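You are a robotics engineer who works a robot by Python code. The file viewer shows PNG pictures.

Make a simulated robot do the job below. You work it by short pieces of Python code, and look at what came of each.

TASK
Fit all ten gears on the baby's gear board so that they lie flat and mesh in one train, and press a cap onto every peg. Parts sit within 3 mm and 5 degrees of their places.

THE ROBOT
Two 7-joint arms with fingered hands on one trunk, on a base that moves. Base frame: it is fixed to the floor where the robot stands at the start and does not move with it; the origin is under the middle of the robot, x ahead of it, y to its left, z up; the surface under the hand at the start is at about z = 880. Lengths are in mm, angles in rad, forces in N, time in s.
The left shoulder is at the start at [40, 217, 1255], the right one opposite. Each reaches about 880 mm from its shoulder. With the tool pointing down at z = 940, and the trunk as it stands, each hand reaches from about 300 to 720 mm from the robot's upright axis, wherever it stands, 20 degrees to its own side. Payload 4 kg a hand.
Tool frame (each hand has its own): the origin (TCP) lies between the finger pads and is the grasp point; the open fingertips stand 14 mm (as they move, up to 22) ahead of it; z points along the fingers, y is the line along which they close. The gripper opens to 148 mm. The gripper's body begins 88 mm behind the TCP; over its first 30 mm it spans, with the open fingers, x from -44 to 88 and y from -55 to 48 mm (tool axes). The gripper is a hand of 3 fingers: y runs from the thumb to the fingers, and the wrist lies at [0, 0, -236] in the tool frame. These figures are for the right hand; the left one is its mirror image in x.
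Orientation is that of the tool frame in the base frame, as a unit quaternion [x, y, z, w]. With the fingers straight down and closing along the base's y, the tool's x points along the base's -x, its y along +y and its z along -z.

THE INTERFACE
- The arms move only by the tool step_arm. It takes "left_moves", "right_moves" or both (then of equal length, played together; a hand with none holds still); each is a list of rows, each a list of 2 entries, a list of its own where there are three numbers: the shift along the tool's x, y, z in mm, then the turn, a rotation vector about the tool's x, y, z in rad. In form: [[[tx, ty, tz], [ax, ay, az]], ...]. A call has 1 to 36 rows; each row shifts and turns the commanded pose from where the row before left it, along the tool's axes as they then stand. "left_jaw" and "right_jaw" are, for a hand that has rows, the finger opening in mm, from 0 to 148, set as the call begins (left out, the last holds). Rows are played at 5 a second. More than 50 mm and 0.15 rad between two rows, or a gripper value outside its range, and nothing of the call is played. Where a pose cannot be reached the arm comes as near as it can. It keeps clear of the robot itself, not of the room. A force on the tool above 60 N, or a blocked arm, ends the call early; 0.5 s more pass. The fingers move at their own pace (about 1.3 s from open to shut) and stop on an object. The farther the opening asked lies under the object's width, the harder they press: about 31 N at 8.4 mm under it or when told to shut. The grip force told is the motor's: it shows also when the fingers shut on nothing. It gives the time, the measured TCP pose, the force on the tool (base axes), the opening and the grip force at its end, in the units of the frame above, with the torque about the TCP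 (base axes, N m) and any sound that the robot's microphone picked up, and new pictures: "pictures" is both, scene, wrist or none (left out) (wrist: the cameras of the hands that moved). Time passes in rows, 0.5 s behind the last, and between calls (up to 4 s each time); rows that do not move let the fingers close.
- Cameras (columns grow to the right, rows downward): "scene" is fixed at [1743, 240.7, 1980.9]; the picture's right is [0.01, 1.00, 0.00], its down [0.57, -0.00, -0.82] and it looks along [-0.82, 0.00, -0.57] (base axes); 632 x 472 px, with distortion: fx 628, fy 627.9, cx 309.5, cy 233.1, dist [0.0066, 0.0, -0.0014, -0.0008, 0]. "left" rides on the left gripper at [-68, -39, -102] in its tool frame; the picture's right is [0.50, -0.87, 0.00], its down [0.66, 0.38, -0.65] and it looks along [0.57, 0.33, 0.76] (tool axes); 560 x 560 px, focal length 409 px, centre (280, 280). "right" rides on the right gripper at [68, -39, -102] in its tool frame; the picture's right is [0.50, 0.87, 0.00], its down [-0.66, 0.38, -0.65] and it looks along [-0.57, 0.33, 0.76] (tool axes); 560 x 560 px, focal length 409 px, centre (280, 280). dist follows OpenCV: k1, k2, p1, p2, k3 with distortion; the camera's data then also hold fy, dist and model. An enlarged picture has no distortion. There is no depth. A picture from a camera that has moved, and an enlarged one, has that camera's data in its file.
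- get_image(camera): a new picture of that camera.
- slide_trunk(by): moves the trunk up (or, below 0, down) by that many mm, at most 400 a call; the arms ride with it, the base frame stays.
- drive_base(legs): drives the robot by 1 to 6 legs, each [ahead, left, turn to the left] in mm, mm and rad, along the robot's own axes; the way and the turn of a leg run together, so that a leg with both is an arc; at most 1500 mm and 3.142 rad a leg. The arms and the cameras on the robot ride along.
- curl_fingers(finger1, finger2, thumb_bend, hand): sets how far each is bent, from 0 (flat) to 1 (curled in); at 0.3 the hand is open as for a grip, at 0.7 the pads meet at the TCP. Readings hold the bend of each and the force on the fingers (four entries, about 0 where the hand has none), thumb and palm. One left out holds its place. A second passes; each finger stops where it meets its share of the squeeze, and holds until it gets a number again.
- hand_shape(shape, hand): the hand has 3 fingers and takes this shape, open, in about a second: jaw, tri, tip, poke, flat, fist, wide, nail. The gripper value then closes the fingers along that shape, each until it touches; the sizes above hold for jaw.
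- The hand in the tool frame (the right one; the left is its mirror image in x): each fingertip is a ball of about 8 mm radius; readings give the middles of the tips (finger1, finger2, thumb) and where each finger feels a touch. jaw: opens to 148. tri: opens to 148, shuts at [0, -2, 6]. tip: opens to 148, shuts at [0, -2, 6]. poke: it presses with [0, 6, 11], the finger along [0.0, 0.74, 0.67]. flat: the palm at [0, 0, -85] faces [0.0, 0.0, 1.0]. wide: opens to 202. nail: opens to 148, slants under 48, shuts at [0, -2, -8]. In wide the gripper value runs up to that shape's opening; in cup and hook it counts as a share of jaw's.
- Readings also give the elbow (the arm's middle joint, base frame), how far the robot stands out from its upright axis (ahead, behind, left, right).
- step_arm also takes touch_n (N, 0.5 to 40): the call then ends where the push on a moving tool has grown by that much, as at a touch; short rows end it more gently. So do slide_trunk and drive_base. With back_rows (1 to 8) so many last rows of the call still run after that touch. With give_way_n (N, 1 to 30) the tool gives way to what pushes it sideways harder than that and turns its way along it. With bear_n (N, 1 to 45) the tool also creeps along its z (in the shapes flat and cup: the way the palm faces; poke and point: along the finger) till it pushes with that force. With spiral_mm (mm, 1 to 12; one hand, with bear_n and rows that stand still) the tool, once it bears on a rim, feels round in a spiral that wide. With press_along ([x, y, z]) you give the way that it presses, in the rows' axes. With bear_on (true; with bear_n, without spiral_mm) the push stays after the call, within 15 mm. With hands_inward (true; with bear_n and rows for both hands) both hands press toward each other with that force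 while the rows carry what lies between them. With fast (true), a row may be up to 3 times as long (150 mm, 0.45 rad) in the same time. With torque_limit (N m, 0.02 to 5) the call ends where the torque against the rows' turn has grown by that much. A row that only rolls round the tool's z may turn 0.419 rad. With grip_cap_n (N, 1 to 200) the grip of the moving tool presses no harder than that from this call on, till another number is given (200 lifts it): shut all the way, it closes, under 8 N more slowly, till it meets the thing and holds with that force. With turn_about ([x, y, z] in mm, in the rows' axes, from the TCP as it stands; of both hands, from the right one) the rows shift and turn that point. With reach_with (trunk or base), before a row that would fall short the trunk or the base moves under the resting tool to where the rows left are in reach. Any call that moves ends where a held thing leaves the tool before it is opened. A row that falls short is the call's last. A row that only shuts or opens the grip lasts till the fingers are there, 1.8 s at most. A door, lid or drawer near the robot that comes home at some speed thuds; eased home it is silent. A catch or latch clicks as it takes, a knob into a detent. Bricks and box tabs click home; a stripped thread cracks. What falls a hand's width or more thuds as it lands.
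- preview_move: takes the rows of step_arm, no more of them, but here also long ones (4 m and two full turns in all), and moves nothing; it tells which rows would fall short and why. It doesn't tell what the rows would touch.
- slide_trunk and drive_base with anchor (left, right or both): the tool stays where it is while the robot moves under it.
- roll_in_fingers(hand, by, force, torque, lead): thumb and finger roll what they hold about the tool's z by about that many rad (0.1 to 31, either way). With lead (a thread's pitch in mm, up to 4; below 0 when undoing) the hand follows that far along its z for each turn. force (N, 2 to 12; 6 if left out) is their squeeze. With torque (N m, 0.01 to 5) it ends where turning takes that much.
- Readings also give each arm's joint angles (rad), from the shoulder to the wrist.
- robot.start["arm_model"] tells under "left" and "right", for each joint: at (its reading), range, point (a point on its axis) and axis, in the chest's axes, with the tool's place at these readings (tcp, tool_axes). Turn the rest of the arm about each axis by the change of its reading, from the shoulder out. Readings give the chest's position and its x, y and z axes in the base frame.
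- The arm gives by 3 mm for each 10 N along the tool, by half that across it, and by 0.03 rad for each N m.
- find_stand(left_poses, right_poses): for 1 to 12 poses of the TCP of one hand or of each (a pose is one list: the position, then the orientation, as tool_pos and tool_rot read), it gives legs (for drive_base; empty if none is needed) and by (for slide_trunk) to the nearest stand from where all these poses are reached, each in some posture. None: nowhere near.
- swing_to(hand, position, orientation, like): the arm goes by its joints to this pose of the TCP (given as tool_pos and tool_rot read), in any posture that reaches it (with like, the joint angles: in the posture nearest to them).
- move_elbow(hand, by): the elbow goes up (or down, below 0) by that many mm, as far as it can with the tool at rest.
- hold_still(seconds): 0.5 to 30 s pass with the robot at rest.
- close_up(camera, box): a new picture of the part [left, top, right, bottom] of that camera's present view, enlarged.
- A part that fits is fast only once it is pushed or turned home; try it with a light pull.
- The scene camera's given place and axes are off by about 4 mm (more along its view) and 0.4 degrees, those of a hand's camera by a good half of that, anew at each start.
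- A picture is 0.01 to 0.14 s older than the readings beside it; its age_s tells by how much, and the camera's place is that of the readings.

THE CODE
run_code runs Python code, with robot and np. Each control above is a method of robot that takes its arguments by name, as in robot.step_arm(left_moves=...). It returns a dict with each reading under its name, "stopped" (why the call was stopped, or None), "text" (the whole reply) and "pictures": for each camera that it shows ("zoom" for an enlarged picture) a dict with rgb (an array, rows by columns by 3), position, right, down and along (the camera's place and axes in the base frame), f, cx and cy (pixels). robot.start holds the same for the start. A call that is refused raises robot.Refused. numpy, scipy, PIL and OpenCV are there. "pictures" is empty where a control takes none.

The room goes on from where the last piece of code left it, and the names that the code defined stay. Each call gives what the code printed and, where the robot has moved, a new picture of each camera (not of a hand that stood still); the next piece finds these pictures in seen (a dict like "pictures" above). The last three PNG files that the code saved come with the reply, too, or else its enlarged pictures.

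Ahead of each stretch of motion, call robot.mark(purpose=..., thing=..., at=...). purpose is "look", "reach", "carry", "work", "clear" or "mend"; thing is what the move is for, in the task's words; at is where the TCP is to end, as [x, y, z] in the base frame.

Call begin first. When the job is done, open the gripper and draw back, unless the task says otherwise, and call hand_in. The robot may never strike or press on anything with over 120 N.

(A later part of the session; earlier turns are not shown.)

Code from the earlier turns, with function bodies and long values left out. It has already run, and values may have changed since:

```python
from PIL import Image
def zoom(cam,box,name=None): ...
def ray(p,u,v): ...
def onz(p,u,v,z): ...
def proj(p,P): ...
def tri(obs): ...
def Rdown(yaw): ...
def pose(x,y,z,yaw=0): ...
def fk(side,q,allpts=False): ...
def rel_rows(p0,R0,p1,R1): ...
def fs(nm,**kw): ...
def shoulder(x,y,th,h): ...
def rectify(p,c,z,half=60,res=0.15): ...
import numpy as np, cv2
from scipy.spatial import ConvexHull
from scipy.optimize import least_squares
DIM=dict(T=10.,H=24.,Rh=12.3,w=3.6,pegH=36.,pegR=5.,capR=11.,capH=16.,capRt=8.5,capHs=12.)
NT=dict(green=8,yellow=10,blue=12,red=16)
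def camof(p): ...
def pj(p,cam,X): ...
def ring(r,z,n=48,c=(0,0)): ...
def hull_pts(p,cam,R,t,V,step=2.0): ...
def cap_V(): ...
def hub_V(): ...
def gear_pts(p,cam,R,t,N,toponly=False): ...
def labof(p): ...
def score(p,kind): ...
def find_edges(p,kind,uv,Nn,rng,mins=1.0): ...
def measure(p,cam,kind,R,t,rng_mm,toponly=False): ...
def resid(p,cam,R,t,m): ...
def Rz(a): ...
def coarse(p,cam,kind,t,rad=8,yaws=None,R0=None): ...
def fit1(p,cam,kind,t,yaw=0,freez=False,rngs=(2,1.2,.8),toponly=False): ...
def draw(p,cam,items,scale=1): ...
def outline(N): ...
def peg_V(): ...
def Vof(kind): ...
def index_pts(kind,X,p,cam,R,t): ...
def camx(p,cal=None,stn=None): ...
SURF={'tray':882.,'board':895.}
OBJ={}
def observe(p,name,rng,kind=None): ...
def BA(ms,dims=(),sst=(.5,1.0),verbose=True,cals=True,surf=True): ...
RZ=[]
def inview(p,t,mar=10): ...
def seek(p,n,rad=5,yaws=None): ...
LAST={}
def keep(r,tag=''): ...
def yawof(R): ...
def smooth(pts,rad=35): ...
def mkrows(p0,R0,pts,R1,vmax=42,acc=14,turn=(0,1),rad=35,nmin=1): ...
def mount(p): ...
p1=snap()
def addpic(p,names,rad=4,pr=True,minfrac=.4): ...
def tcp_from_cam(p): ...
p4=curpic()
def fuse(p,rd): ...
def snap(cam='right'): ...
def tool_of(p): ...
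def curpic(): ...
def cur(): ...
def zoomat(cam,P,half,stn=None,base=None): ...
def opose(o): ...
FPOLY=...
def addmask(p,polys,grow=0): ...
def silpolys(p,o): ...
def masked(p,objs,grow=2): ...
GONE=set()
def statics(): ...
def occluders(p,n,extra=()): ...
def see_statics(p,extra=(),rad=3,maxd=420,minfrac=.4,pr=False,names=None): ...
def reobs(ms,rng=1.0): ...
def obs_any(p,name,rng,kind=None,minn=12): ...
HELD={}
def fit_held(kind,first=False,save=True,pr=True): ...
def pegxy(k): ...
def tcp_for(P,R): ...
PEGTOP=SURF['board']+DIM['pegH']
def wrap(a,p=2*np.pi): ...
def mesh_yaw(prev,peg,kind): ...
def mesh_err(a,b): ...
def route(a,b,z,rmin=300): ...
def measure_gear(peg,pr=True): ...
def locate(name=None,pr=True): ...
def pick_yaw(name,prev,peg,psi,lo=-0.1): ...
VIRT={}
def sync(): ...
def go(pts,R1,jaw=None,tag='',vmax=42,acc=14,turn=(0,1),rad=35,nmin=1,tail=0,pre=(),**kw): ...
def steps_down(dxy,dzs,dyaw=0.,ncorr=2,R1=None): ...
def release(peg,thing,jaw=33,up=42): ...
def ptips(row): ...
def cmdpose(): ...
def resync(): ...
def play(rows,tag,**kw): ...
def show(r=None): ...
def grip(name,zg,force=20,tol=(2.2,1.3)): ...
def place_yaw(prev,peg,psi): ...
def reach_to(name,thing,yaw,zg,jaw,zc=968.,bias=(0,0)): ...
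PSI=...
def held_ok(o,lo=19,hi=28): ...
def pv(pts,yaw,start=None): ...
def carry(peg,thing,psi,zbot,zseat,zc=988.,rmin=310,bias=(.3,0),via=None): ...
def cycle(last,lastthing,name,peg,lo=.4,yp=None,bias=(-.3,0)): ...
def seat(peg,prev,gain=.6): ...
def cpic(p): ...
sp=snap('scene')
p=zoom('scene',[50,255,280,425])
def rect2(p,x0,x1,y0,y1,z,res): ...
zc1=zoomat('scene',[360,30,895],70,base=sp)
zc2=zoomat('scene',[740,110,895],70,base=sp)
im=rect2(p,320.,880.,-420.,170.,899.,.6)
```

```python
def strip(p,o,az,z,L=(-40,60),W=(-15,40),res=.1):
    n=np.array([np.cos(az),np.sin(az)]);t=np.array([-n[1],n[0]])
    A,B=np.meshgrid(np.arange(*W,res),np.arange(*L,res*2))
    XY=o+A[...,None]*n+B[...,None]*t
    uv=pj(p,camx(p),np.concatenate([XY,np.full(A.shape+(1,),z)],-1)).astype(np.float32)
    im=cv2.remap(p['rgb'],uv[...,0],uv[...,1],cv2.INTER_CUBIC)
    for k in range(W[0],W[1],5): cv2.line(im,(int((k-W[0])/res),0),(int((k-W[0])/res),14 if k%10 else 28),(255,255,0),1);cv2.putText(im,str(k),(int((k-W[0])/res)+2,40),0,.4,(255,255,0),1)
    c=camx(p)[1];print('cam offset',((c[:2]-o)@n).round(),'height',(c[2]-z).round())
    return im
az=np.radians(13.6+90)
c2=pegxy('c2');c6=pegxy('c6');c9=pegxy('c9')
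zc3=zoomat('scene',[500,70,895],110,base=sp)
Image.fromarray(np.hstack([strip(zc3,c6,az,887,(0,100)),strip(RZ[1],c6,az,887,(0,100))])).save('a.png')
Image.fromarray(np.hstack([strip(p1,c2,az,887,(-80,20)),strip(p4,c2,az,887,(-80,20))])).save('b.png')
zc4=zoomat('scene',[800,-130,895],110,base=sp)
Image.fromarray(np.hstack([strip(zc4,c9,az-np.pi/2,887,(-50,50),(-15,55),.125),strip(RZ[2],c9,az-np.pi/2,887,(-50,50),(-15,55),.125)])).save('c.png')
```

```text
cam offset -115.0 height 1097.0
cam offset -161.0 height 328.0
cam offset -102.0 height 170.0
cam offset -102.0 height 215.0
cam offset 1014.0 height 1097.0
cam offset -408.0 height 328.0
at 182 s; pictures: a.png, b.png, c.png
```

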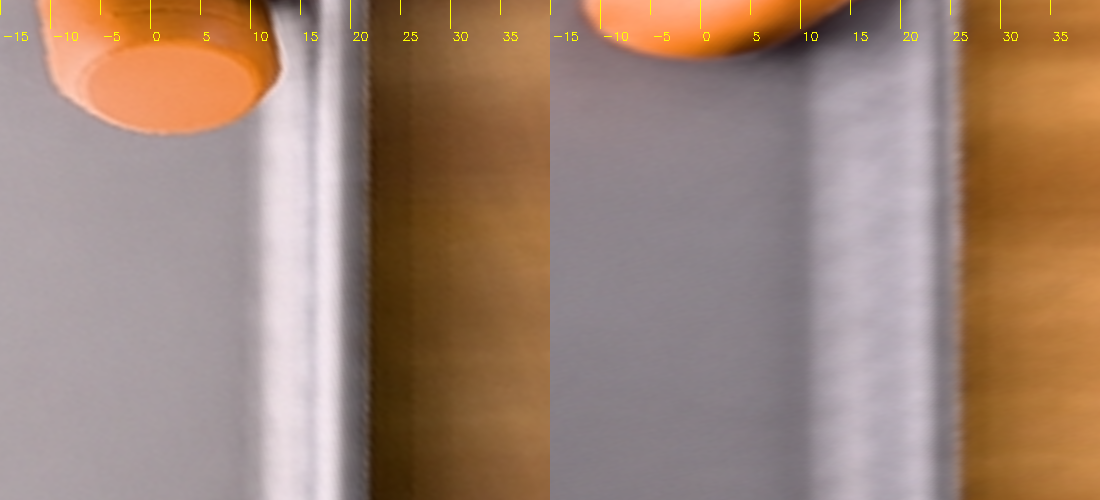

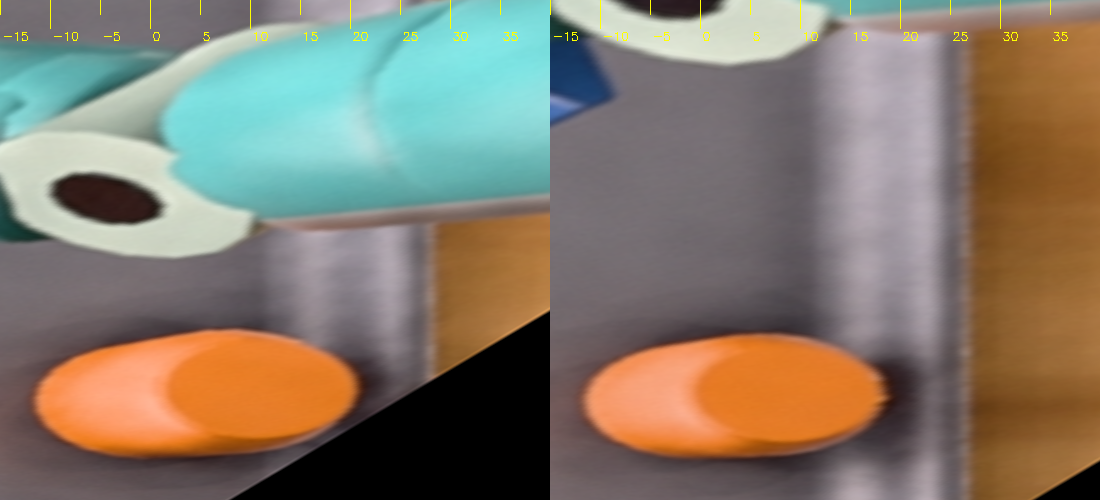

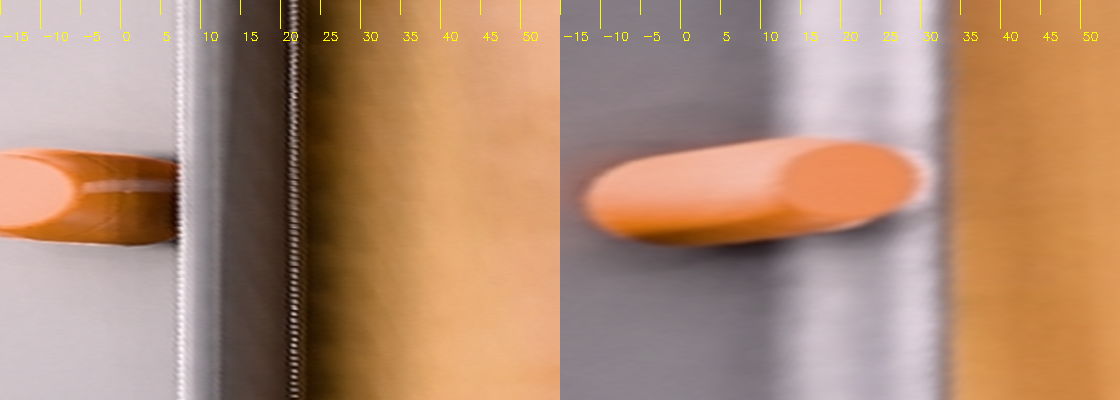

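```python
locate();p=curpic();tt,Rt=tool_of(p)
zs=zoomat('scene',tt,70,base=sp);zh=zoom('right',[120,130,440,450]);zh['cam']='right';zh['stn']=p['stn'];zh['_c']=p['_c']
def tipV(x,az):
    a,f,tau,re,ze=x;V=[]
    for ph in np.linspace(0,np.pi/2,6): V.append(ring(a-f+f*np.sin(ph),f-f*np.cos(ph),32))
    V.append(ring(a,13,32));V=np.concatenate(V)
    ax=np.array([np.sin(tau),0,-np.cos(tau)]);e1=np.array([np.cos(tau),0,np.sin(tau)])
    W=V[:,:1]*e1+V[:,1:2]*np.array([0,1,0])+V[:,2:]*ax+[re,0,ze]
    return W@Rz(az).T,V[:,2]
x=np.array([10,6,.55,23.5,11.5]);azs=np.radians([30,150,270])
for q in (zs,zh):
    labof(q);q['_teal']=np.zeros_like(q['_teal']);q['_speg']=-q['_lab'][...,1]-.5*q['_lab'][...,2]
for rng in (2.5,1.5,1.,1.):
    ob=[]
    for q in (zs,zh):
        c=camx(q);ppm=q['f']/np.linalg.norm(c[1]-tt)
        for az_ in azs:
            W,hh=tipV(x,az_);uv=pj(q,c,Rt.apply(W)+tt);h=ConvexHull(uv).vertices
            e=uv[np.roll(h,-1)]-uv[np.roll(h,1)];Nn=np.stack([e[:,1],-e[:,0]],1);Nn/=np.linalg.norm(Nn,axis=1)[:,None]
            k=hh[h]<12;E,okk=find_edges(q,'peg',uv[h][k],Nn[k],rng*ppm)
            ob.append((q,c,az_,h[k][okk],Nn[k][okk],E[okk],ppm))
    f=lambda x:np.concatenate([((pj(q,c,Rt.apply(tipV(x,a_)[0][h])+tt)-E)*N_).sum(1)/ppm for q,c,a_,h,N_,E,ppm in ob]+[[(x[2]-.55)*5]])
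    s=least_squares(f,x,loss='soft_l1',f_scale=.3);x=s.x
print(x,np.median(np.abs(s.fun)),LAST['right_fingertips'],LAST['right_opening'])
ims=[]
for q in (zs,zh):
    im=q['rgb'].copy()
    for az_ in azs:
        uv=pj(q,camx(q),Rt.apply(tipV(x,az_)[0])+tt);cv2.polylines(im,[np.round(uv[ConvexHull(uv).vertices]*16).astype(np.int32)],True,(255,0,0),1,cv2.LINE_AA,4)
    ims.append(im[:472])
Image.fromarray(np.hstack(ims)).save('a.png')
W,_=tipV(x,np.radians(60));print('lowest',W[:,2].max())
for h in [2,4,6,7,8,9,10]:
    k=W[:,2]>W[:,2].max()-h;print(h,'extent toward rim',W[k,0].max().round(1),'inner radius',np.linalg.norm(W[k,:2],axis=1).min().round(1))
```

```text
seen [('gJ', 0.16), ('gG', 0.14), ('gF', 0.31), ('gC', 0.21), ('gB', 0.13), ('gA', 0.09)] tcp [562.36 211.24 968.85] stn [-0.34 -0.61  0.8   0.4  -0.09 -0.15]
[10.36  8.98  0.6  21.68 11.35] 0.1354847216301778 [[19.9, 12.0, 5.6], [-20.3, 11.8, 6.6], [0.6, -23.8, 6.0]] 34.1
lowest 13.671173666204494
2 extent toward rim 19.7 inner radius 22.3
4 extent toward rim 21.6 inner radius 20.3
6 extent toward rim 22.7 inner radius 18.5
7 extent toward rim 23.2 inner radius 18.4
8 extent toward rim 23.3 inner radius 17.1
9 extent toward rim 23.9 inner radius 17.1
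10 extent toward rim 24.3 inner radius 17.1
at 182 s; pictures: a.png
```

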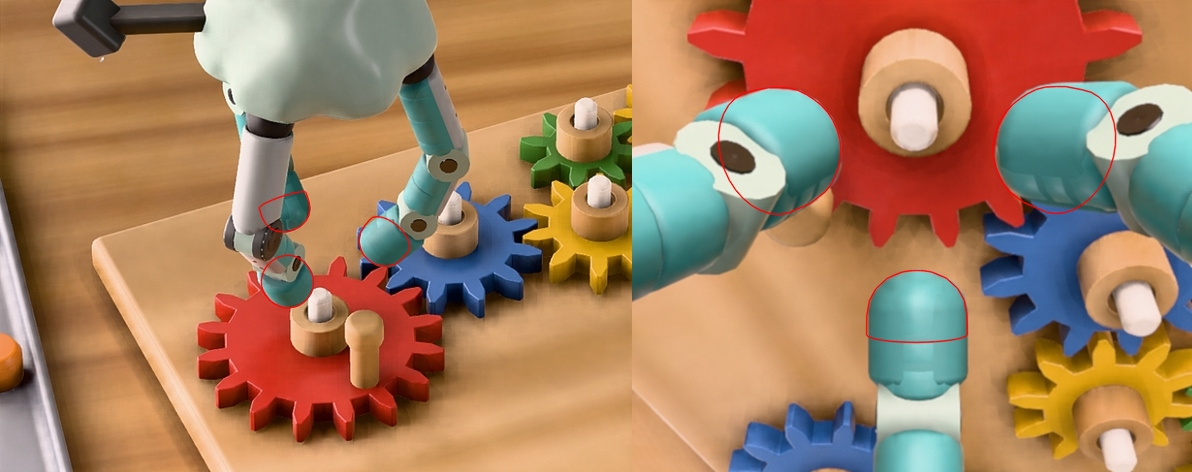

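```python
PSI.update(J=.25,I=.25)
ZC=901.6
def reach_cap(name,yaw,jaw=34,off=(0,0),zg=None,via=None,zc=972.):
    o=OBJ[name];T=np.array([o['x']+off[0],o['y']+off[1],ZC if zg is None else zg]);p0=VIRT['p']
    robot.mark(purpose='reach',thing='cap',at=[float(a) for a in T])
    if via is None: via=route(p0,T,zc)+[[T[0],T[1],955.]]
    r=go(via+[T],yaw,jaw=jaw,tag='reach '+name,turn=(0,.75),rad=32,acc=11)
    if r: locate(name);print('   actual-cmd',cur()[0]-VIRT['p'])
    return r
r=reach_cap('c5',0.25,via=[[575,60,969],[OBJ['c5']['x'],OBJ['c5']['y'],950]])
```

```text
t 185.2 pos [576.7, 6.6, 901.7] yaw 0.253 F [0.7, 0.9, -0.2] open 35.1 grip 0.1 ff [0.0, 0.1, 0.0, 0.0, 0.0, 0.0] q [0.422, 1.515, -0.77, 2.059, -2.238, 1.536, 2.281] elb [501.9, -252.5, 1222.0]
seen [('c5', 0.13), ('c8', 0.17)] tcp [577.14   7.43 901.26] stn [ 0.78  0.19 -1.   -0.03 -0.45  1.26]
   part - tcp [-0.43  0.41]
   actual-cmd [ 0.43 -0.41 -0.34]
at 185 s; pictures: scene, right
```

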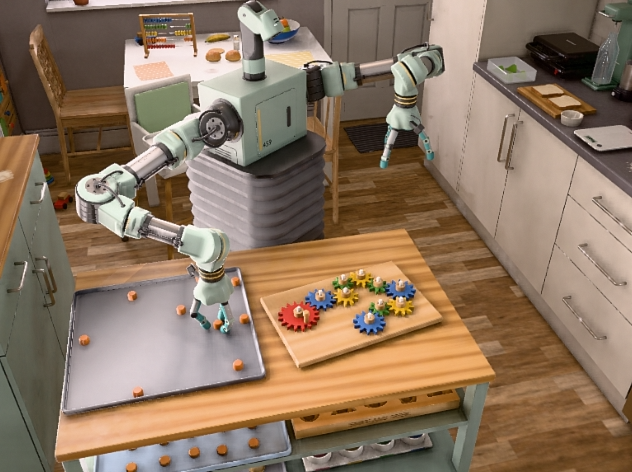

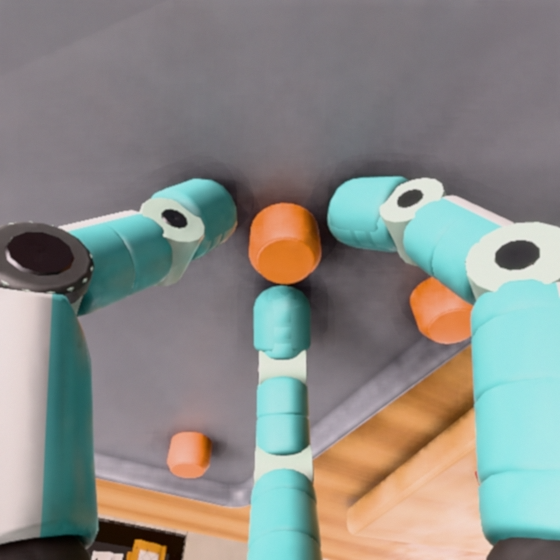

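```python
src9=r'''
def fit_cap(save=True,pr=True,first=False,st=.6):
    p=curpic();t,R=tool_of(p);name='h'+p['stn'];labof(p)
    base=dict(p);base['_teal']=p['_teal'].copy();addmask(base,FPOLY)
    c=t+R.apply(HELD['t'])
    o=OBJ[name]=dict(kind='cap',x=c[0],y=c[1],z=c[2],yaw=0.,rx=0.,ry=0.,z0=c[2],sz=1.5,st=st)
    ms0=see_statics(base,[o],minfrac=.33);sp=snap('scene');zs=zoomat('scene',c+[0,0,5],100,base=sp);zh=zoomat('right',c+[0,0,8],32,base=p)
    for rng,rs in [(2.5 if first else 1.5,None),(1.2,2.),(.9,1.2),(.7,.9)]:
        ms=[obs_any(zh,name,rng,minn=8)]+([obs_any(zs,name,rs,minn=8)] if rs else [])
        ms=[m for m in ms if m]
        sd=BA(ms0+ms,verbose=False,cals=False,surf=False,only=[name])
    t,R=tool_of(p);Rg,tg=opose(o)
    HELD.update(t=R.inv().apply(tg-t),name=name,kind='cap',ms=ms0+ms)
    if pr:
        print('statics',[(m['name'],round(m['med'],2)) for m in ms0],'held',[(m['p']['cam'],len(m['e']),round(m['med'],2)) for m in ms])
        print('cap at',tg,'sd',np.array([sd[('o',name,k)] for k in 'xyz']),'tilt mrad',(np.array([o['rx'],o['ry']])/30*1000).round(0),'| in tool',HELD['t'],'| tcp',t)
    if save:
        ims=[]
        for q in (zh,zs):
            im=draw(q,camx(q),[('cap',Rg,tg)]+[(OBJ[n]['kind'],*opose(OBJ[n])) for n in statics() if OBJ[n]['kind'] not in NT])
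            cv2.polylines(im,[np.round(pj(q,camx(q),ring(DIM['capRt'],DIM['capH'])@Rg.T+tg)*16).astype(np.int32)],True,(255,255,255),1,cv2.LINE_AA,4)
            for m in ms:
                if m['p'] is q:
                    for e in m['e']: cv2.circle(im,(int(round(e[0])),int(round(e[1]))),2,(0,0,255),-1)
            ims.append(cv2.resize(im,None,fx=560/im.shape[0],fy=560/im.shape[0])[:560])
        Image.fromarray(np.hstack(ims)).save('held.png')
    return o
def grip_cap(name,force=25):
    o=OBJ[name];t,R=cur();rel=R.inv().apply(np.array([o['x'],o['y'],SURF['tray']+1.2])-t)
    r=play([[[0,0,0],[0,0,0]]]*2,'grip '+name,right_jaw=0,grip_cap_n=force);print('   tips',LAST['right_fingertips'])
    GONE.add(name);HELD.clear();HELD.update(t=rel,yaw=0.,kind='cap');print('   before',rel)
    return fit_cap(first=True)
'''
open('mot7.py','w').write(src9); exec(src9)
o=grip_cap('c5')
```

```text
t 186.7 pos [576.7, 6.7, 901.6] yaw 0.253 F [-0.1, 0.6, 0.4] open 21.1 grip 25.2 ff [22.3, 22.2, 0.0, 0.0, 22.0, 0.0] q [0.422, 1.515, -0.77, 2.059, -2.238, 1.538, 2.281] elb [501.9, -252.5, 1222.0]
   tips [[14.1, 8.1, 4.8], [-15.6, 8.5, 4.8], [0.0, -14.3, 3.9]]
   before [ 0.29  0.52 13.06]
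statics [('c8', 0.15)] held [('right', 32, 0.06), ('scene', 18, 0.05)]
cap at [577.37   8.31 888.74] sd [0.28 0.19 0.22] tilt mrad [-1.  0.] | in tool [-0.38  0.73 12.49] | tcp [577.19   7.53 901.24]
at 187 s; pictures: scene, right, held.png
```

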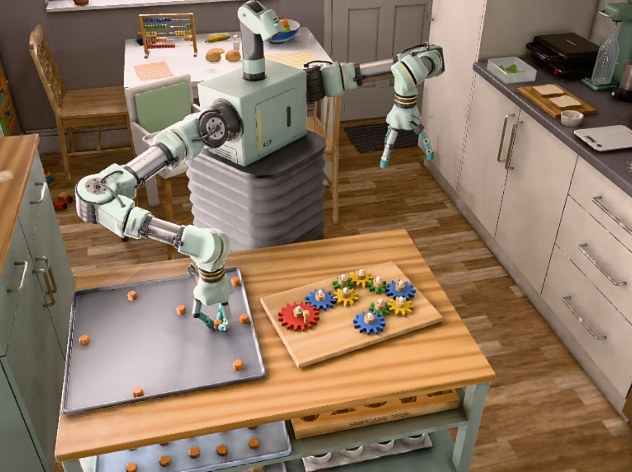

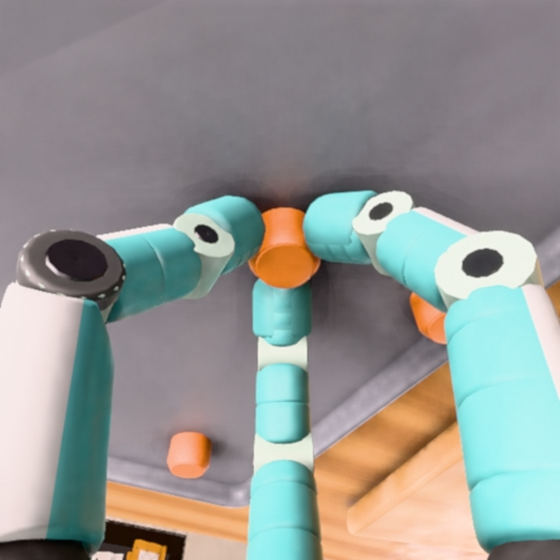

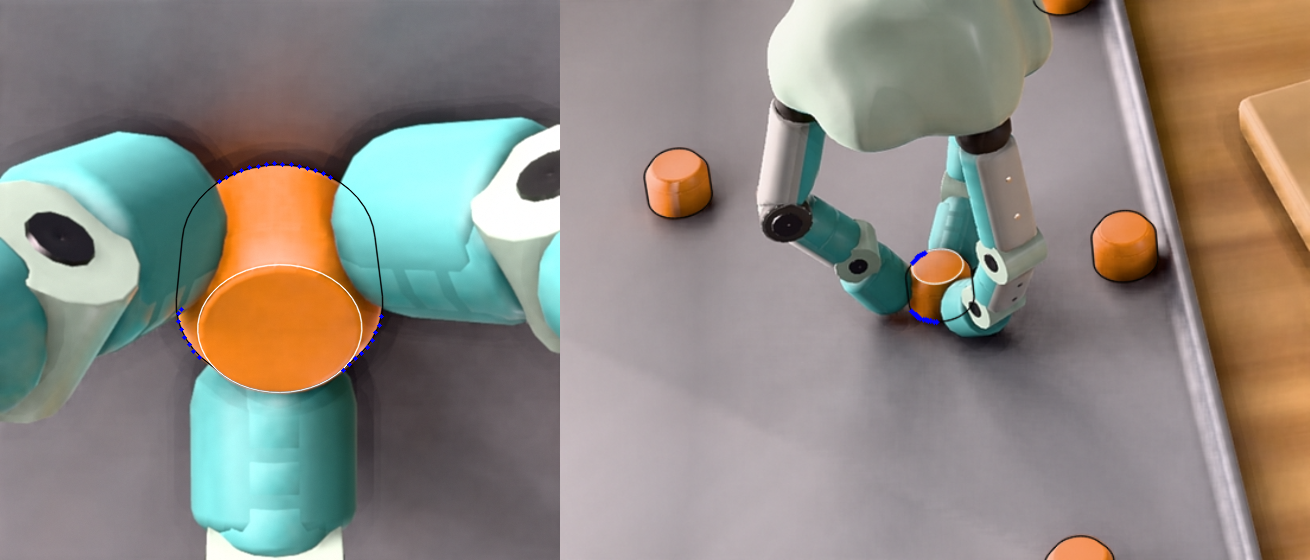

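```python
def carry_cap(peg,psi,zc=976.,rmin=310,bias=(0,0),via=None,h=6.):
    R1=Rdown(psi);T=tcp_for([*(pegxy(peg)+bias),PEGTOP+h],R1);p0=VIRT['p']
    robot.mark(purpose='carry',thing='cap',at=[float(T[0]),float(T[1]),float(T[2]-h)])
    if via is None: via=[[p0[0],p0[1],zc]]+route(p0,T,zc,rmin)
    r=go(via+[[T[0],T[1],zc],T],R1,tag='hover cap '+peg,turn=(.1,.88),rad=40,acc=12)
    if r is None: return None
    o=fit_cap(first=True);print('offset from peg top',opose(o)[1]-[*pegxy(peg),PEGTOP],'actual-cmd',cur()[0]-VIRT['p']);return o
o=carry_cap('J',PSI['J'],bias=(.4,-.8))
```

```text
t 190.8 pos [587.7, 384.7, 956.1] yaw 0.253 F [0.9, 0.3, -0.6] open 21.1 grip 24.7 ff [23.3, 23.2, 0.1, 0.1, 21.1, 0.1] q [1.335, 0.501, -1.276, 1.157, -2.508, 2.021, 2.124] elb [532.6, 109.9, 1179.9]
statics [('gJ', 0.15), ('gI', 0.11)] held [('right', 31, 0.05), ('scene', 19, 0.02)]
cap at [588.23 385.96 941.88] sd [0.18 0.17 0.13] tilt mrad [-5. -4.] | in tool [-0.69  0.89 13.09] | tcp [587.8  384.95 954.97]
offset from peg top [ 0.06 -0.91  3.34] actual-cmd [-0.58 -0.32 -2.07]
at 191 s; pictures: scene, right, held.png
```

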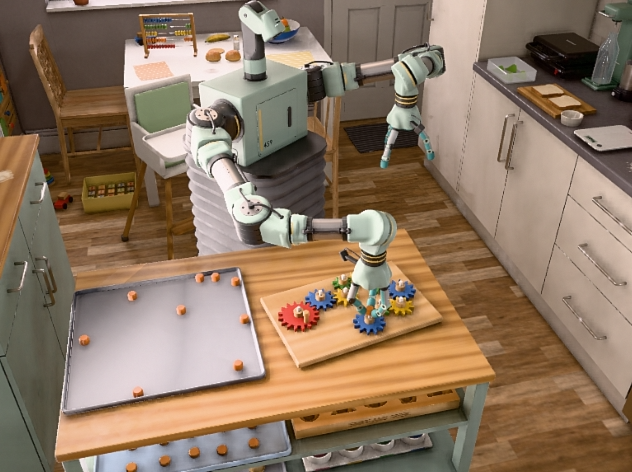

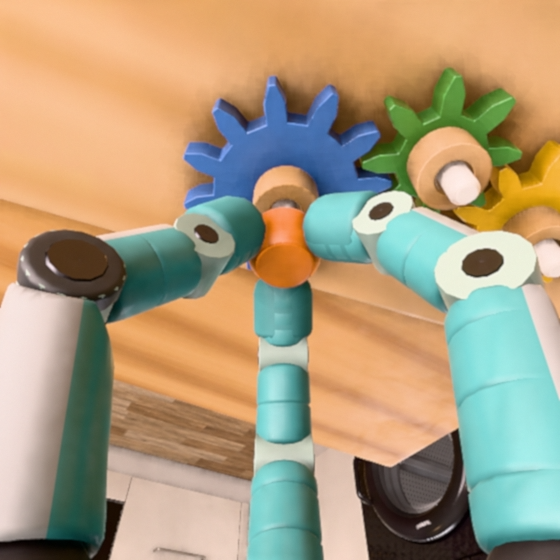

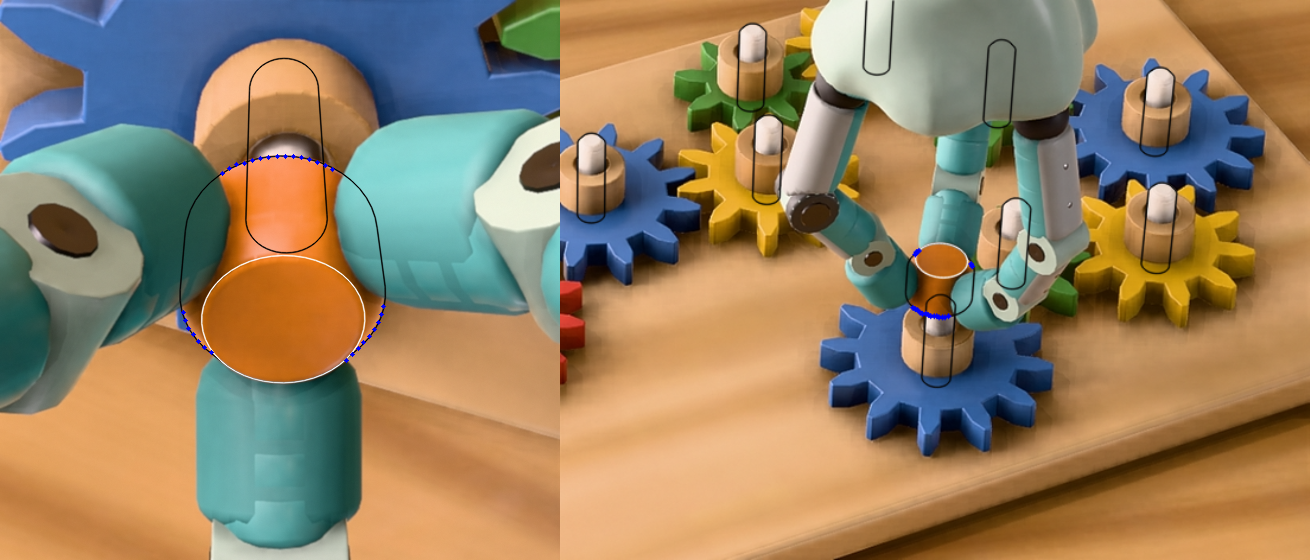

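```python
d=(pegxy('J')-opose(o)[1][:2])*.7
robot.mark(purpose='work',thing='cap',at=[float(VIRT['p'][0]),float(VIRT['p'][1]),941.])
r=play(steps_down(d,[1.]+[1.3]*12,ncorr=1),'set cap J',touch_n=6)
o=fit_cap();print('offset from peg top',opose(o)[1]-[*pegxy('J'),PEGTOP],'actual-cmd',cur()[0]-VIRT['p'])
```

```text
t 193.6 pos [589.8, 386.6, 942.1] yaw 0.253 F [0.5, -0.2, 5.2] open 21.1 grip 25.4 ff [24.5, 24.4, 0.0, 0.0, 20.3, 0.0] q [1.311, 0.494, -1.271, 1.143, -2.512, 1.993, 2.129] elb [530.0, 107.7, 1176.9]
statics [('gJ', 0.11), ('gI', 0.15)] held [('right', 32, 0.07), ('scene', 20, 0.06)]
cap at [588.13 386.63 929.71] sd [0.18 0.17 0.12] tilt mrad [-4. -2.] | in tool [-0.46  1.01 12.43] | tcp [587.94 385.55 942.14]
offset from peg top [-0.04 -0.23 -8.84] actual-cmd [-0.4  -0.36  1.7 ]
at 194 s; pictures: scene, right, held.png
```

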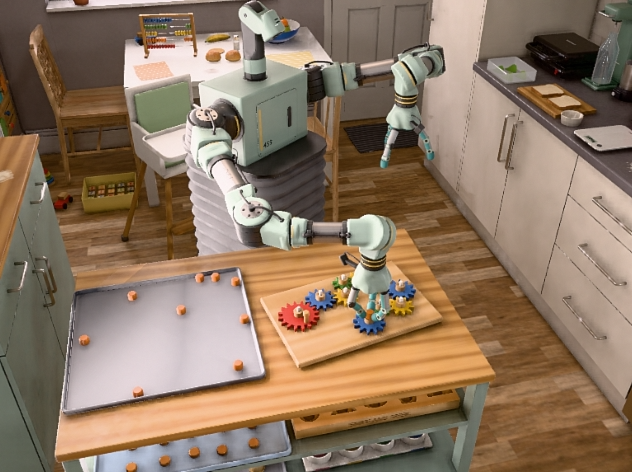

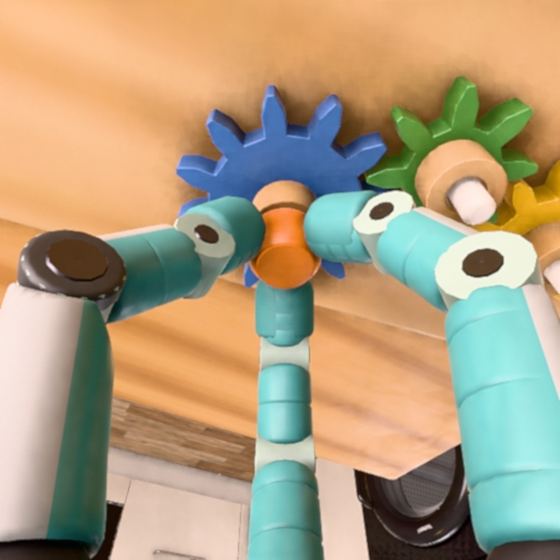

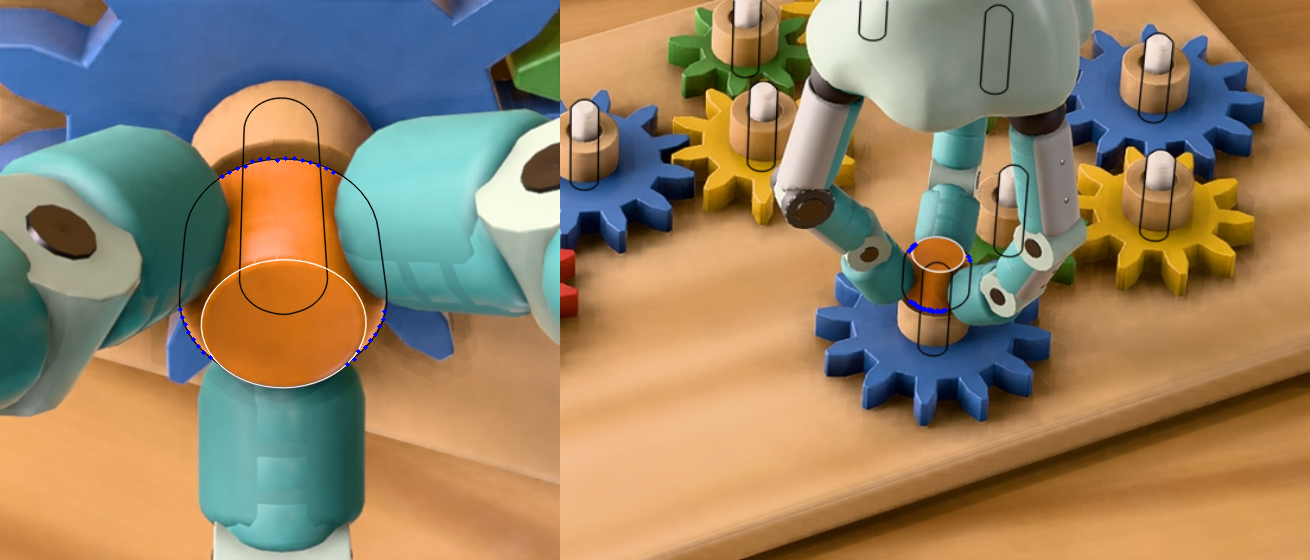

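```python
r=play(steps_down([0,0],[1.2]*8),'press cap J',touch_n=20)
o=fit_cap();print('offset from peg top',opose(o)[1]-[*pegxy('J'),PEGTOP],'actual-cmd',cur()[0]-VIRT['p']);print(r['text'][-900:])
```

```text
t 195.5 pos [588.8, 385.8, 940.2] yaw 0.251 F [0.3, -3.3, 17.2] open 21.5 grip 25.0 ff [27.2, 27.0, 0.2, 0.0, 23.5, 0.0] q [1.306, 0.487, -1.267, 1.129, -2.512, 1.981, 2.128] elb [529.5, 111.2, 1173.7]
    ['heard: snap']
statics [('gJ', 0.13), ('gI', 0.14)] held [('right', 32, 0.05), ('scene', 21, 0.08)]
cap at [588.16 386.9  928.68] sd [0.18 0.17 0.12] tilt mrad [ -7. -10.] | in tool [-0.45  0.78 11.38] | tcp [587.9  385.99 940.06]
offset from peg top [-0.01  0.03 -9.87] actual-cmd [-0.44  0.08  9.22]
8.8, 1321.7]
right_tool_pos: [588.8, 385.8, 940.2]
right_tool_rot: [-0.125, 0.992, 0.002, 0.001]
right_contact_force: [0.3, -3.3, 17.2]
right_torque: [0.02, -0.02, 0.05]
right_opening: 21.5
right_grasp_force: 25.0
right_shape: jaw
right_bend: [0.67, 0.66, 0.65]
right_finger forces: [27.2, 27.0, 0.2, 0.0, 23.5, 0.0]
right_fingertips: [[13.2, 8.1, 3.8], [-14.7, 8.9, 4.2], [0.0, -14.3, 3.9]]
right_touch: [[9.3, 6.7, 4.0], [-9.8, 6.9, 3.9], [-0.5, -11.5, 4.4]]
right_joint angles: [1.306, 0.487, -1.267, 1.129, -2.512, 1.981, 2.128]
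right_elbow: [529.5, 111.2, 1173.7]
right joints allow a turn about the tool's z of: [1.047, -5.236]
trunk travel left (down, up): [-421.0, 84.0]
robot x, y, heading: [15.4, 67.4, 0.863]
stands out: [677.0, 276.0, 513.0, 438.0]
chest position: [14.5, 70.6, 1251.0]
chest axes: [[0.6512, 0.7589, -0.0023], [-0.7589, 0.6512, -0.0005], [0.0011, 0.0021, 1.0]]
heard: snap
at 196 s; pictures: scene, held.png
```

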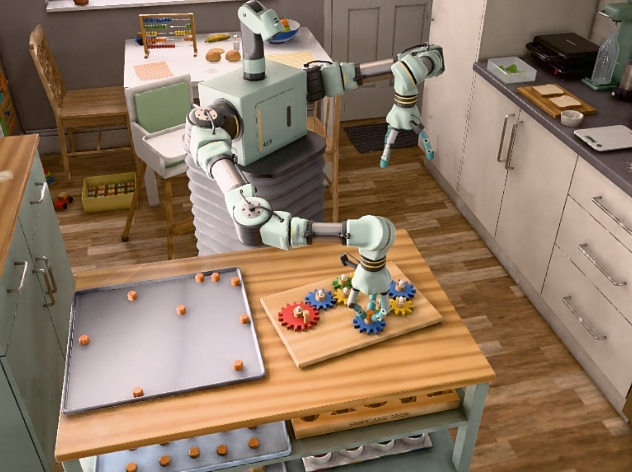

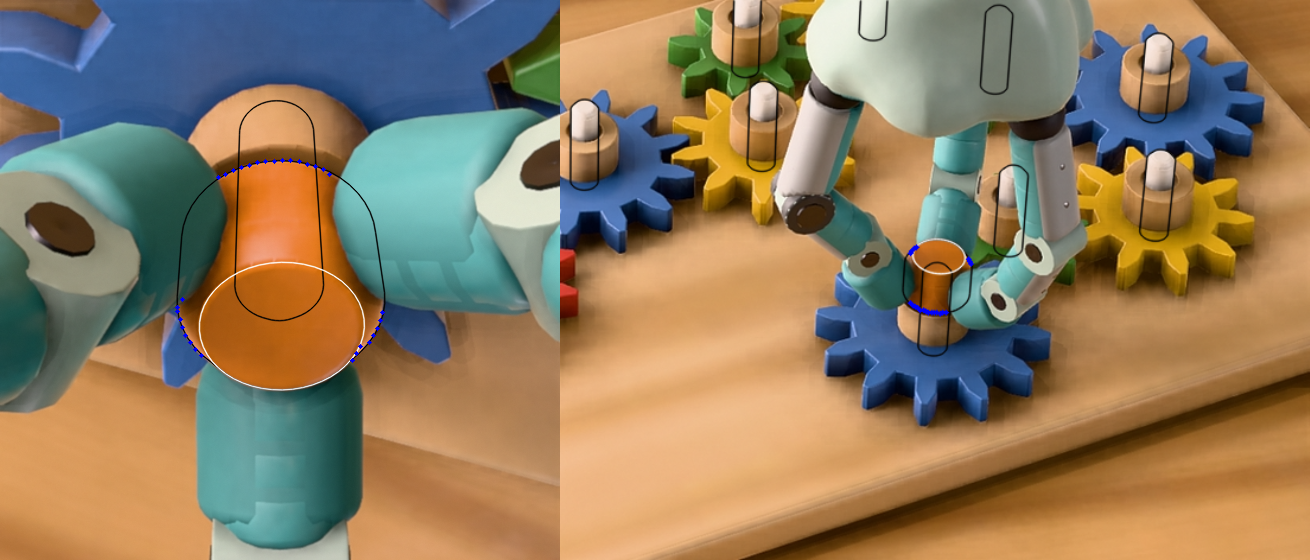

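```python
r=play(steps_down([0,0],[-4.5,-4.5,-2.5,-1.5,0]),'pull cap J')
o=fit_cap();print('offset from peg top',opose(o)[1]-[*pegxy('J'),PEGTOP],'actual-cmd',cur()[0]-VIRT['p'])
```

```text
t 196.6 pos [588.4, 385.2, 942.4] yaw 0.255 F [1.6, 0.3, -0.4] open 21.5 grip 24.2 ff [24.7, 26.4, 0.0, 0.0, 19.9, 0.1] q [1.312, 0.494, -1.274, 1.148, -2.51, 1.995, 2.133] elb [527.9, 106.8, 1175.4]
statics [('gJ', 0.15), ('gI', 0.13)] held [('right', 32, 0.05), ('scene', 21, 0.03)]
cap at [588.15 386.93 928.77] sd [0.17 0.17 0.12] tilt mrad [-1. -3.] | in tool [-0.62  1.08 12.69] | tcp [587.84 385.78 941.47]
offset from peg top [-0.02  0.06 -9.77] actual-cmd [-0.5  -0.13 -2.37]
at 197 s; pictures: scene, held.png
```

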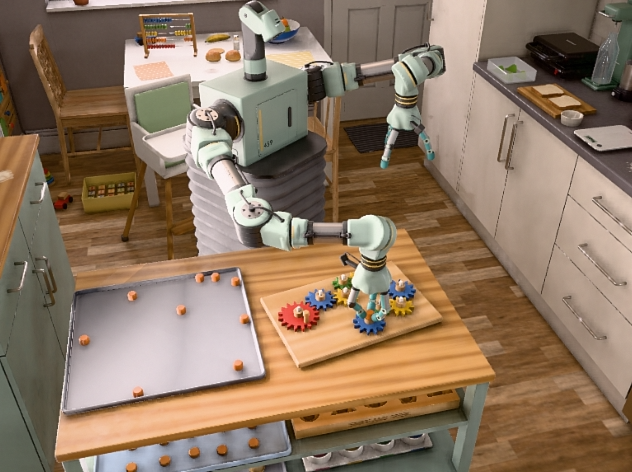

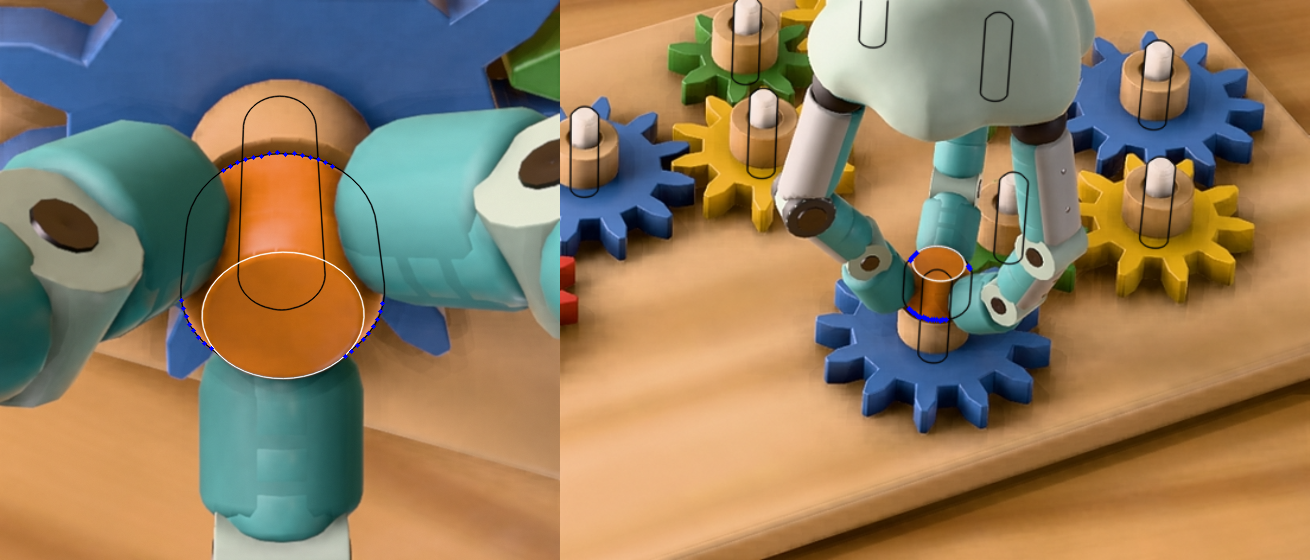

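```python
r=play(steps_down([0,0],[-2.3,0,0]),'pull cap J')
o=fit_cap(save=False);print('offset from peg top',opose(o)[1]-[*pegxy('J'),PEGTOP],'actual-cmd',cur()[0]-VIRT['p'],VIRT['p'])
```

```text
t 197.3 pos [588.6, 387.2, 942.4] yaw 0.255 F [1.0, 2.7, -6.9] open 21.4 grip 25.1 ff [24.0, 25.8, 0.1, 0.1, 18.2, 0.1] q [1.314, 0.497, -1.276, 1.154, -2.508, 1.997, 2.133] elb [529.7, 109.1, 1172.5]
statics [('gJ', 0.13), ('gI', 0.14)] held [('right', 32, 0.05), ('scene', 21, 0.08)]
cap at [588.08 386.96 928.85] sd [0.17 0.17 0.12] tilt mrad [-3. -7.] | in tool [-0.61  1.2  13.16] | tcp [587.8  385.7  942.01]
offset from peg top [-0.09  0.09 -9.7 ] actual-cmd [-0.53 -0.2  -4.13] [588.34 385.91 946.14]
at 197 s; pictures: scene, 459_zoom.png, 460_zoom.png
```

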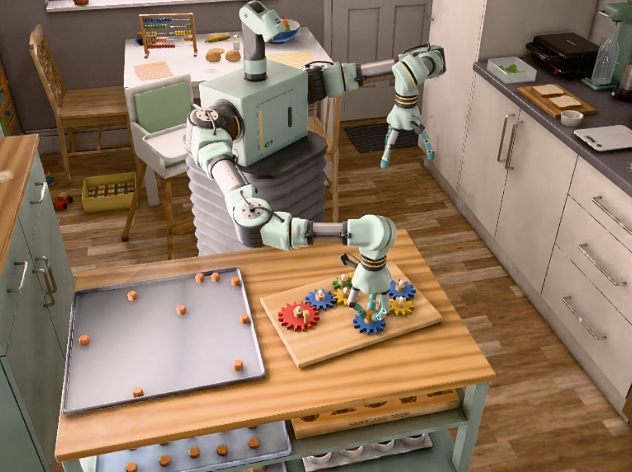

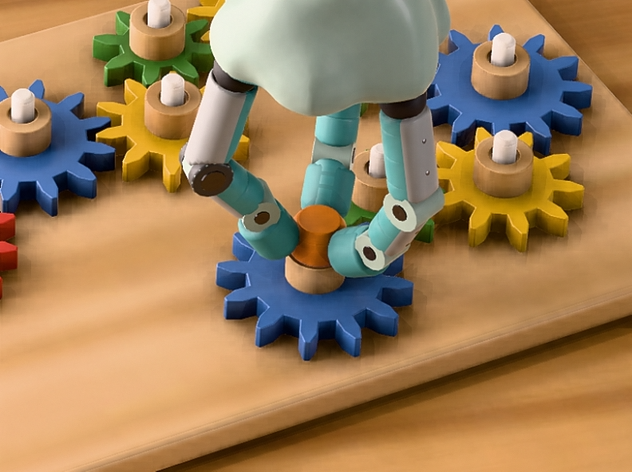

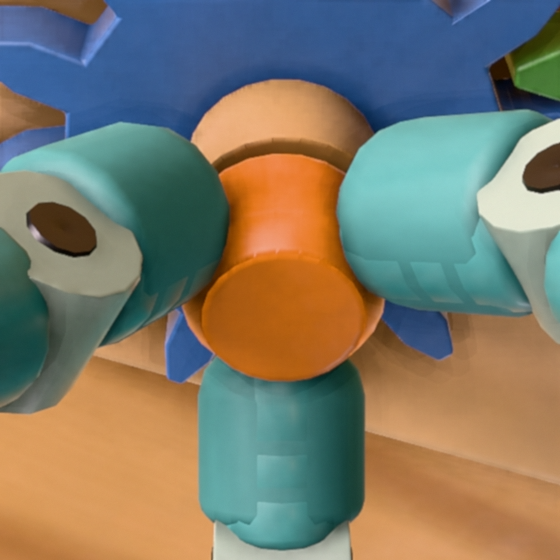

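```python
def cap_done(peg):
    OBJ['k'+peg]=dict(kind='cap',x=OBJ[peg]['x'],y=OBJ[peg]['y'],yaw=0.,on='board',dz=25.9)
def release_cap(peg,jaw=32):
    p0=VIRT['p'];up=972-p0[2];robot.mark(purpose='clear',thing='cap',at=[float(p0[0]),float(p0[1]),972.])
    dz=-np.array([0,0,4,9,9,4.5])*up/26.5
    return play(steps_down([0,0],dz,R1=VIRT['R']),'release cap '+peg,right_jaw=jaw)
def cap_ok(o):
    ok=15<LAST['right_opening']<26 and min(LAST['right_finger forces'][i] for i in (0,1,4))>8 and 10<HELD['t'][2]<15.5 and all(m['med']<.25 for m in HELD['ms'] if m['kind']=='cap')
    if not ok: print('GRIP LOOKS WRONG')
    return ok
def settle(name,off=(0,0),tol=(2.2,.9),zt=901.2):
    o=OBJ[name];d=np.array([o['x']+off[0],o['y']+off[1],zt])-cur()[0]
    if np.linalg.norm(d[:2])>tol[0] or d[2]<-tol[1] or d[2]>1.5:
        play(steps_down(d[:2]*.8,[-d[2]],ncorr=1),'settle '+name);locate(name)
def cap_cycle(last,name,peg,yp,psi,bias=(0,0),via=None,cvia=None):
    release_cap(last)
    r=reach_cap(name,yp,via=via)
    if not r or r['stopped']: return None
    settle(name)
    o=grip_cap(name)
    if not cap_ok(o): return None
    return carry_cap(peg,psi,bias=bias,via=cvia,h=7.)
def press_cap(peg,gain=.7):
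    o=OBJ[HELD['name']];d=(pegxy(peg)-opose(o)[1][:2])*gain;h=o['z']-PEGTOP
    robot.mark(purpose='work',thing='cap',at=[float(VIRT['p'][0]+d[0]),float(VIRT['p'][1]+d[1]),941.])
    zend=PEGTOP-9.85+HELD['t'][2]-10.5;first=[max(.3,(h-1.5)/2)]*2+[1.5,1.5];rest=VIRT['p'][2]-zend-sum(first);n=int(np.ceil(rest/2.2))
    print('correct',d,'height',round(h,1),'rest',round(rest,1))
    r=play(steps_down(d,first+[rest/n]*n,ncorr=2),'press cap '+peg,touch_n=24)
    snapd='snap' in r['text']
    o=fit_cap();dep=opose(o)[1]-[*pegxy(peg),PEGTOP];print('offset from peg top',dep,'snap',snapd)
    if not snapd: return False
    up=cur()[0][2]+1.3+4.0-VIRT['p'][2]
    r=play(steps_down([0,0],[-(up-4)/2]*2+[-2.5,-1.5,0]),'pull cap '+peg)
    o=fit_cap(pr=False);dep=opose(o)[1]-[*pegxy(peg),PEGTOP];print('after pull',dep,'force',LAST['right_contact_force'])
    if dep[2]<-9.1 and LAST['right_contact_force'][2]<-1.5: cap_done(peg);return True
    return False
cap_done('J')
o=cap_cycle('J','c8','H',.25,np.radians(50),bias=(1.2,-1.))
```

```text
t 201.1 pos [590.5, 385.1, 970.8] yaw 0.253 F [-0.2, -0.8, 0.2] open 32.1 grip 0.1 ff [0.1, 0.0, 0.0, 0.0, 0.0, 0.0] q [1.367, 0.504, -1.288, 1.161, -2.496, 2.044, 2.115] elb [531.4, 108.5, 1188.6]
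t 204.7 pos [714.3, 70.3, 902.4] yaw 0.253 F [-1.6, -0.4, 0.6] open 35.2 grip 0.1 ff [0.0, 0.0, 0.1, 0.0, 0.0, 0.0] q [1.044, 1.213, -1.185, 1.417, -2.257, 1.719, 1.834] elb [545.4, -154.6, 1183.2]
seen [('c8', 0.11)] tcp [713.94  69.64 900.86] stn [ 0.47 -0.22 -0.38 -0.22 -0.14 -0.18]
   part - tcp [0.93 0.94]
   actual-cmd [-0.93 -0.94 -0.74]
t 206.4 pos [713.9, 70.6, 900.9] yaw 0.255 F [-0.4, -0.1, 0.9] open 19.7 grip 17.9 ff [14.1, 15.6, 0.0, 0.0, 15.9, 0.1] q [1.044, 1.211, -1.187, 1.417, -2.258, 1.721, 1.836] elb [550.2, -155.1, 1184.3]
   tips [[13.6, 8.6, 4.7], [-15.6, 9.2, 5.3], [0.0, -15.4, 4.8]]
   before [-1.15  0.69 12.66]
statics [] held [('right', 30, 0.03), ('scene', 19, 0.09)]
cap at [713.57  72.09 887.79] sd [0.53 0.19 0.54] tilt mrad [ 1. -2.] | in tool [-0.59  0.88 12.47] | tcp [713.24  71.12 900.26]
t 210.4 pos [530.3, 471.1, 958.5] yaw 0.867 F [0.0, -0.1, -0.1] open 19.6 grip 17.8 ff [13.8, 16.2, 0.0, 0.0, 16.6, 0.0] q [1.405, 0.25, -1.372, 0.927, -2.424, 1.941, 1.592] elb [484.6, 191.5, 1197.0]
statics [('gI', 0.12), ('gH', 0.15), ('gG', 0.14)] held [('right', 29, 0.04), ('scene', 23, 0.07)]
cap at [529.   470.67 945.52] sd [0.17 0.16 0.12] tilt mrad [-10.   8.] | in tool [-1.16  0.89 13.  ] | tcp [528.97 469.16 958.51]
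offset from peg top [-0.11 -0.64  6.98] actual-cmd [-1.63 -0.13  0.5 ]
at 210 s; pictures: scene, right, held.png
```

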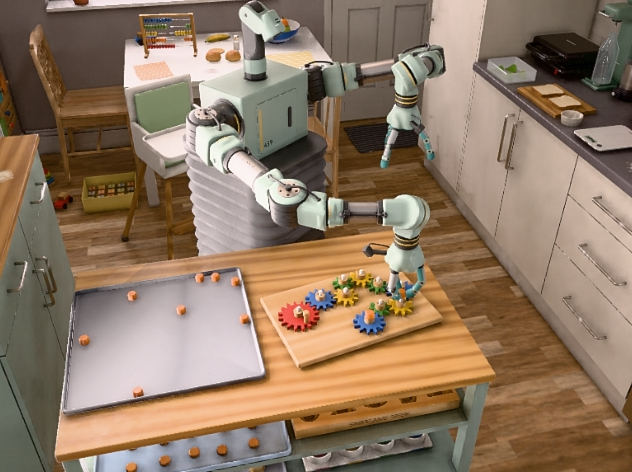

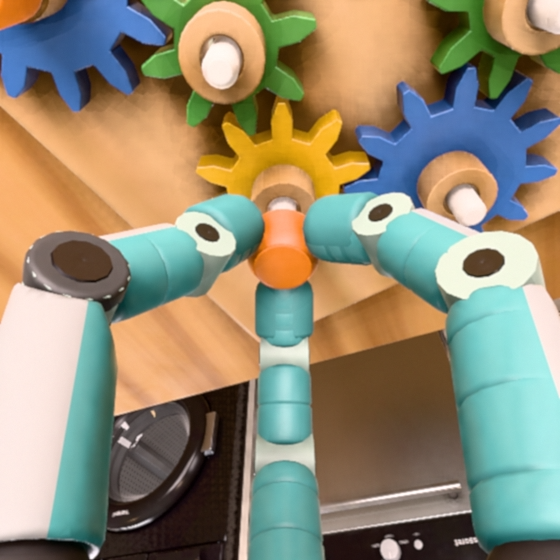

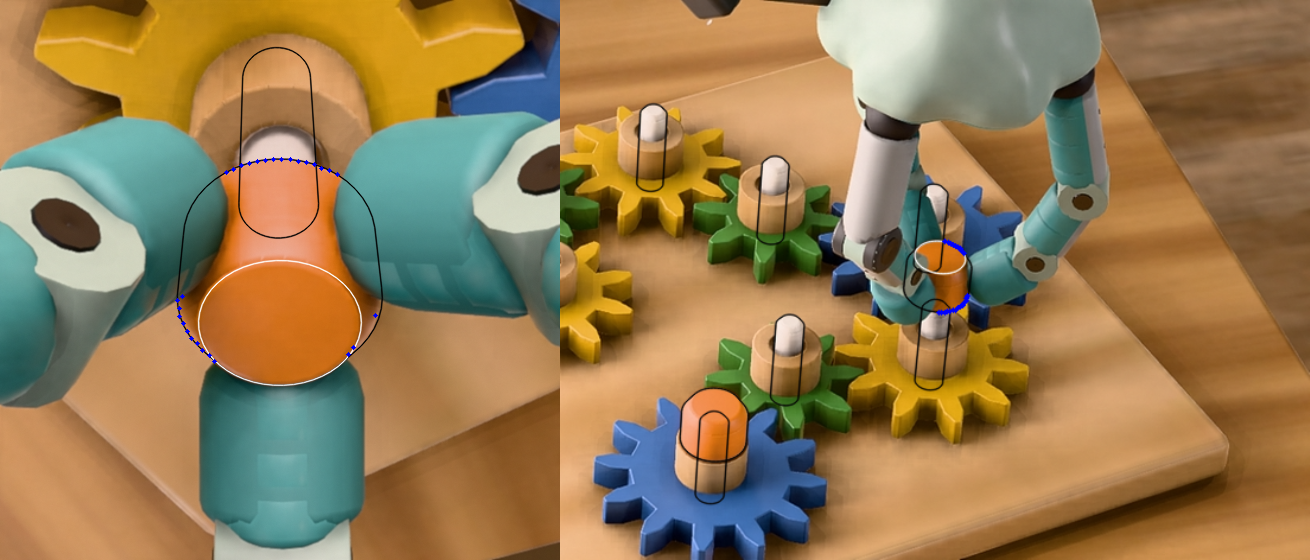

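```python
ok=press_cap('H',.6);print(ok)
```

```text
correct [0.07 0.38] height 7.0 rest 18.3
t 213.3 pos [530.4, 470.1, 941.1] yaw 0.874 F [-0.8, -3.7, 14.5] open 20.4 grip 24.8 ff [22.7, 25.6, 0.0, 0.0, 29.1, 0.1] q [1.377, 0.229, -1.374, 0.881, -2.428, 1.901, 1.583] elb [478.1, 192.6, 1184.4]
    ['heard: snap']
statics [('gI', 0.11), ('gH', 0.13)] held [('right', 28, 0.11), ('scene', 25, 0.15)]
cap at [529.17 471.41 929.02] sd [0.17 0.15 0.13] tilt mrad [ 2. -5.] | in tool [-1.3   0.68 11.52] | tcp [528.83 469.97 940.54]
offset from peg top [ 0.06  0.1  -9.53] snap True
t 214.3 pos [530.6, 470.5, 941.8] yaw 0.874 F [0.5, -2.8, -5.1] open 19.6 grip 25.1 ff [20.3, 23.9, 0.0, 0.0, 25.6, 0.0] q [1.384, 0.232, -1.381, 0.892, -2.423, 1.913, 1.583] elb [481.7, 187.7, 1187.3]
after pull [ 0.01  0.04 -9.53] force [0.5, -2.8, -5.1]
True
at 214 s; pictures: scene, right, held.png
```

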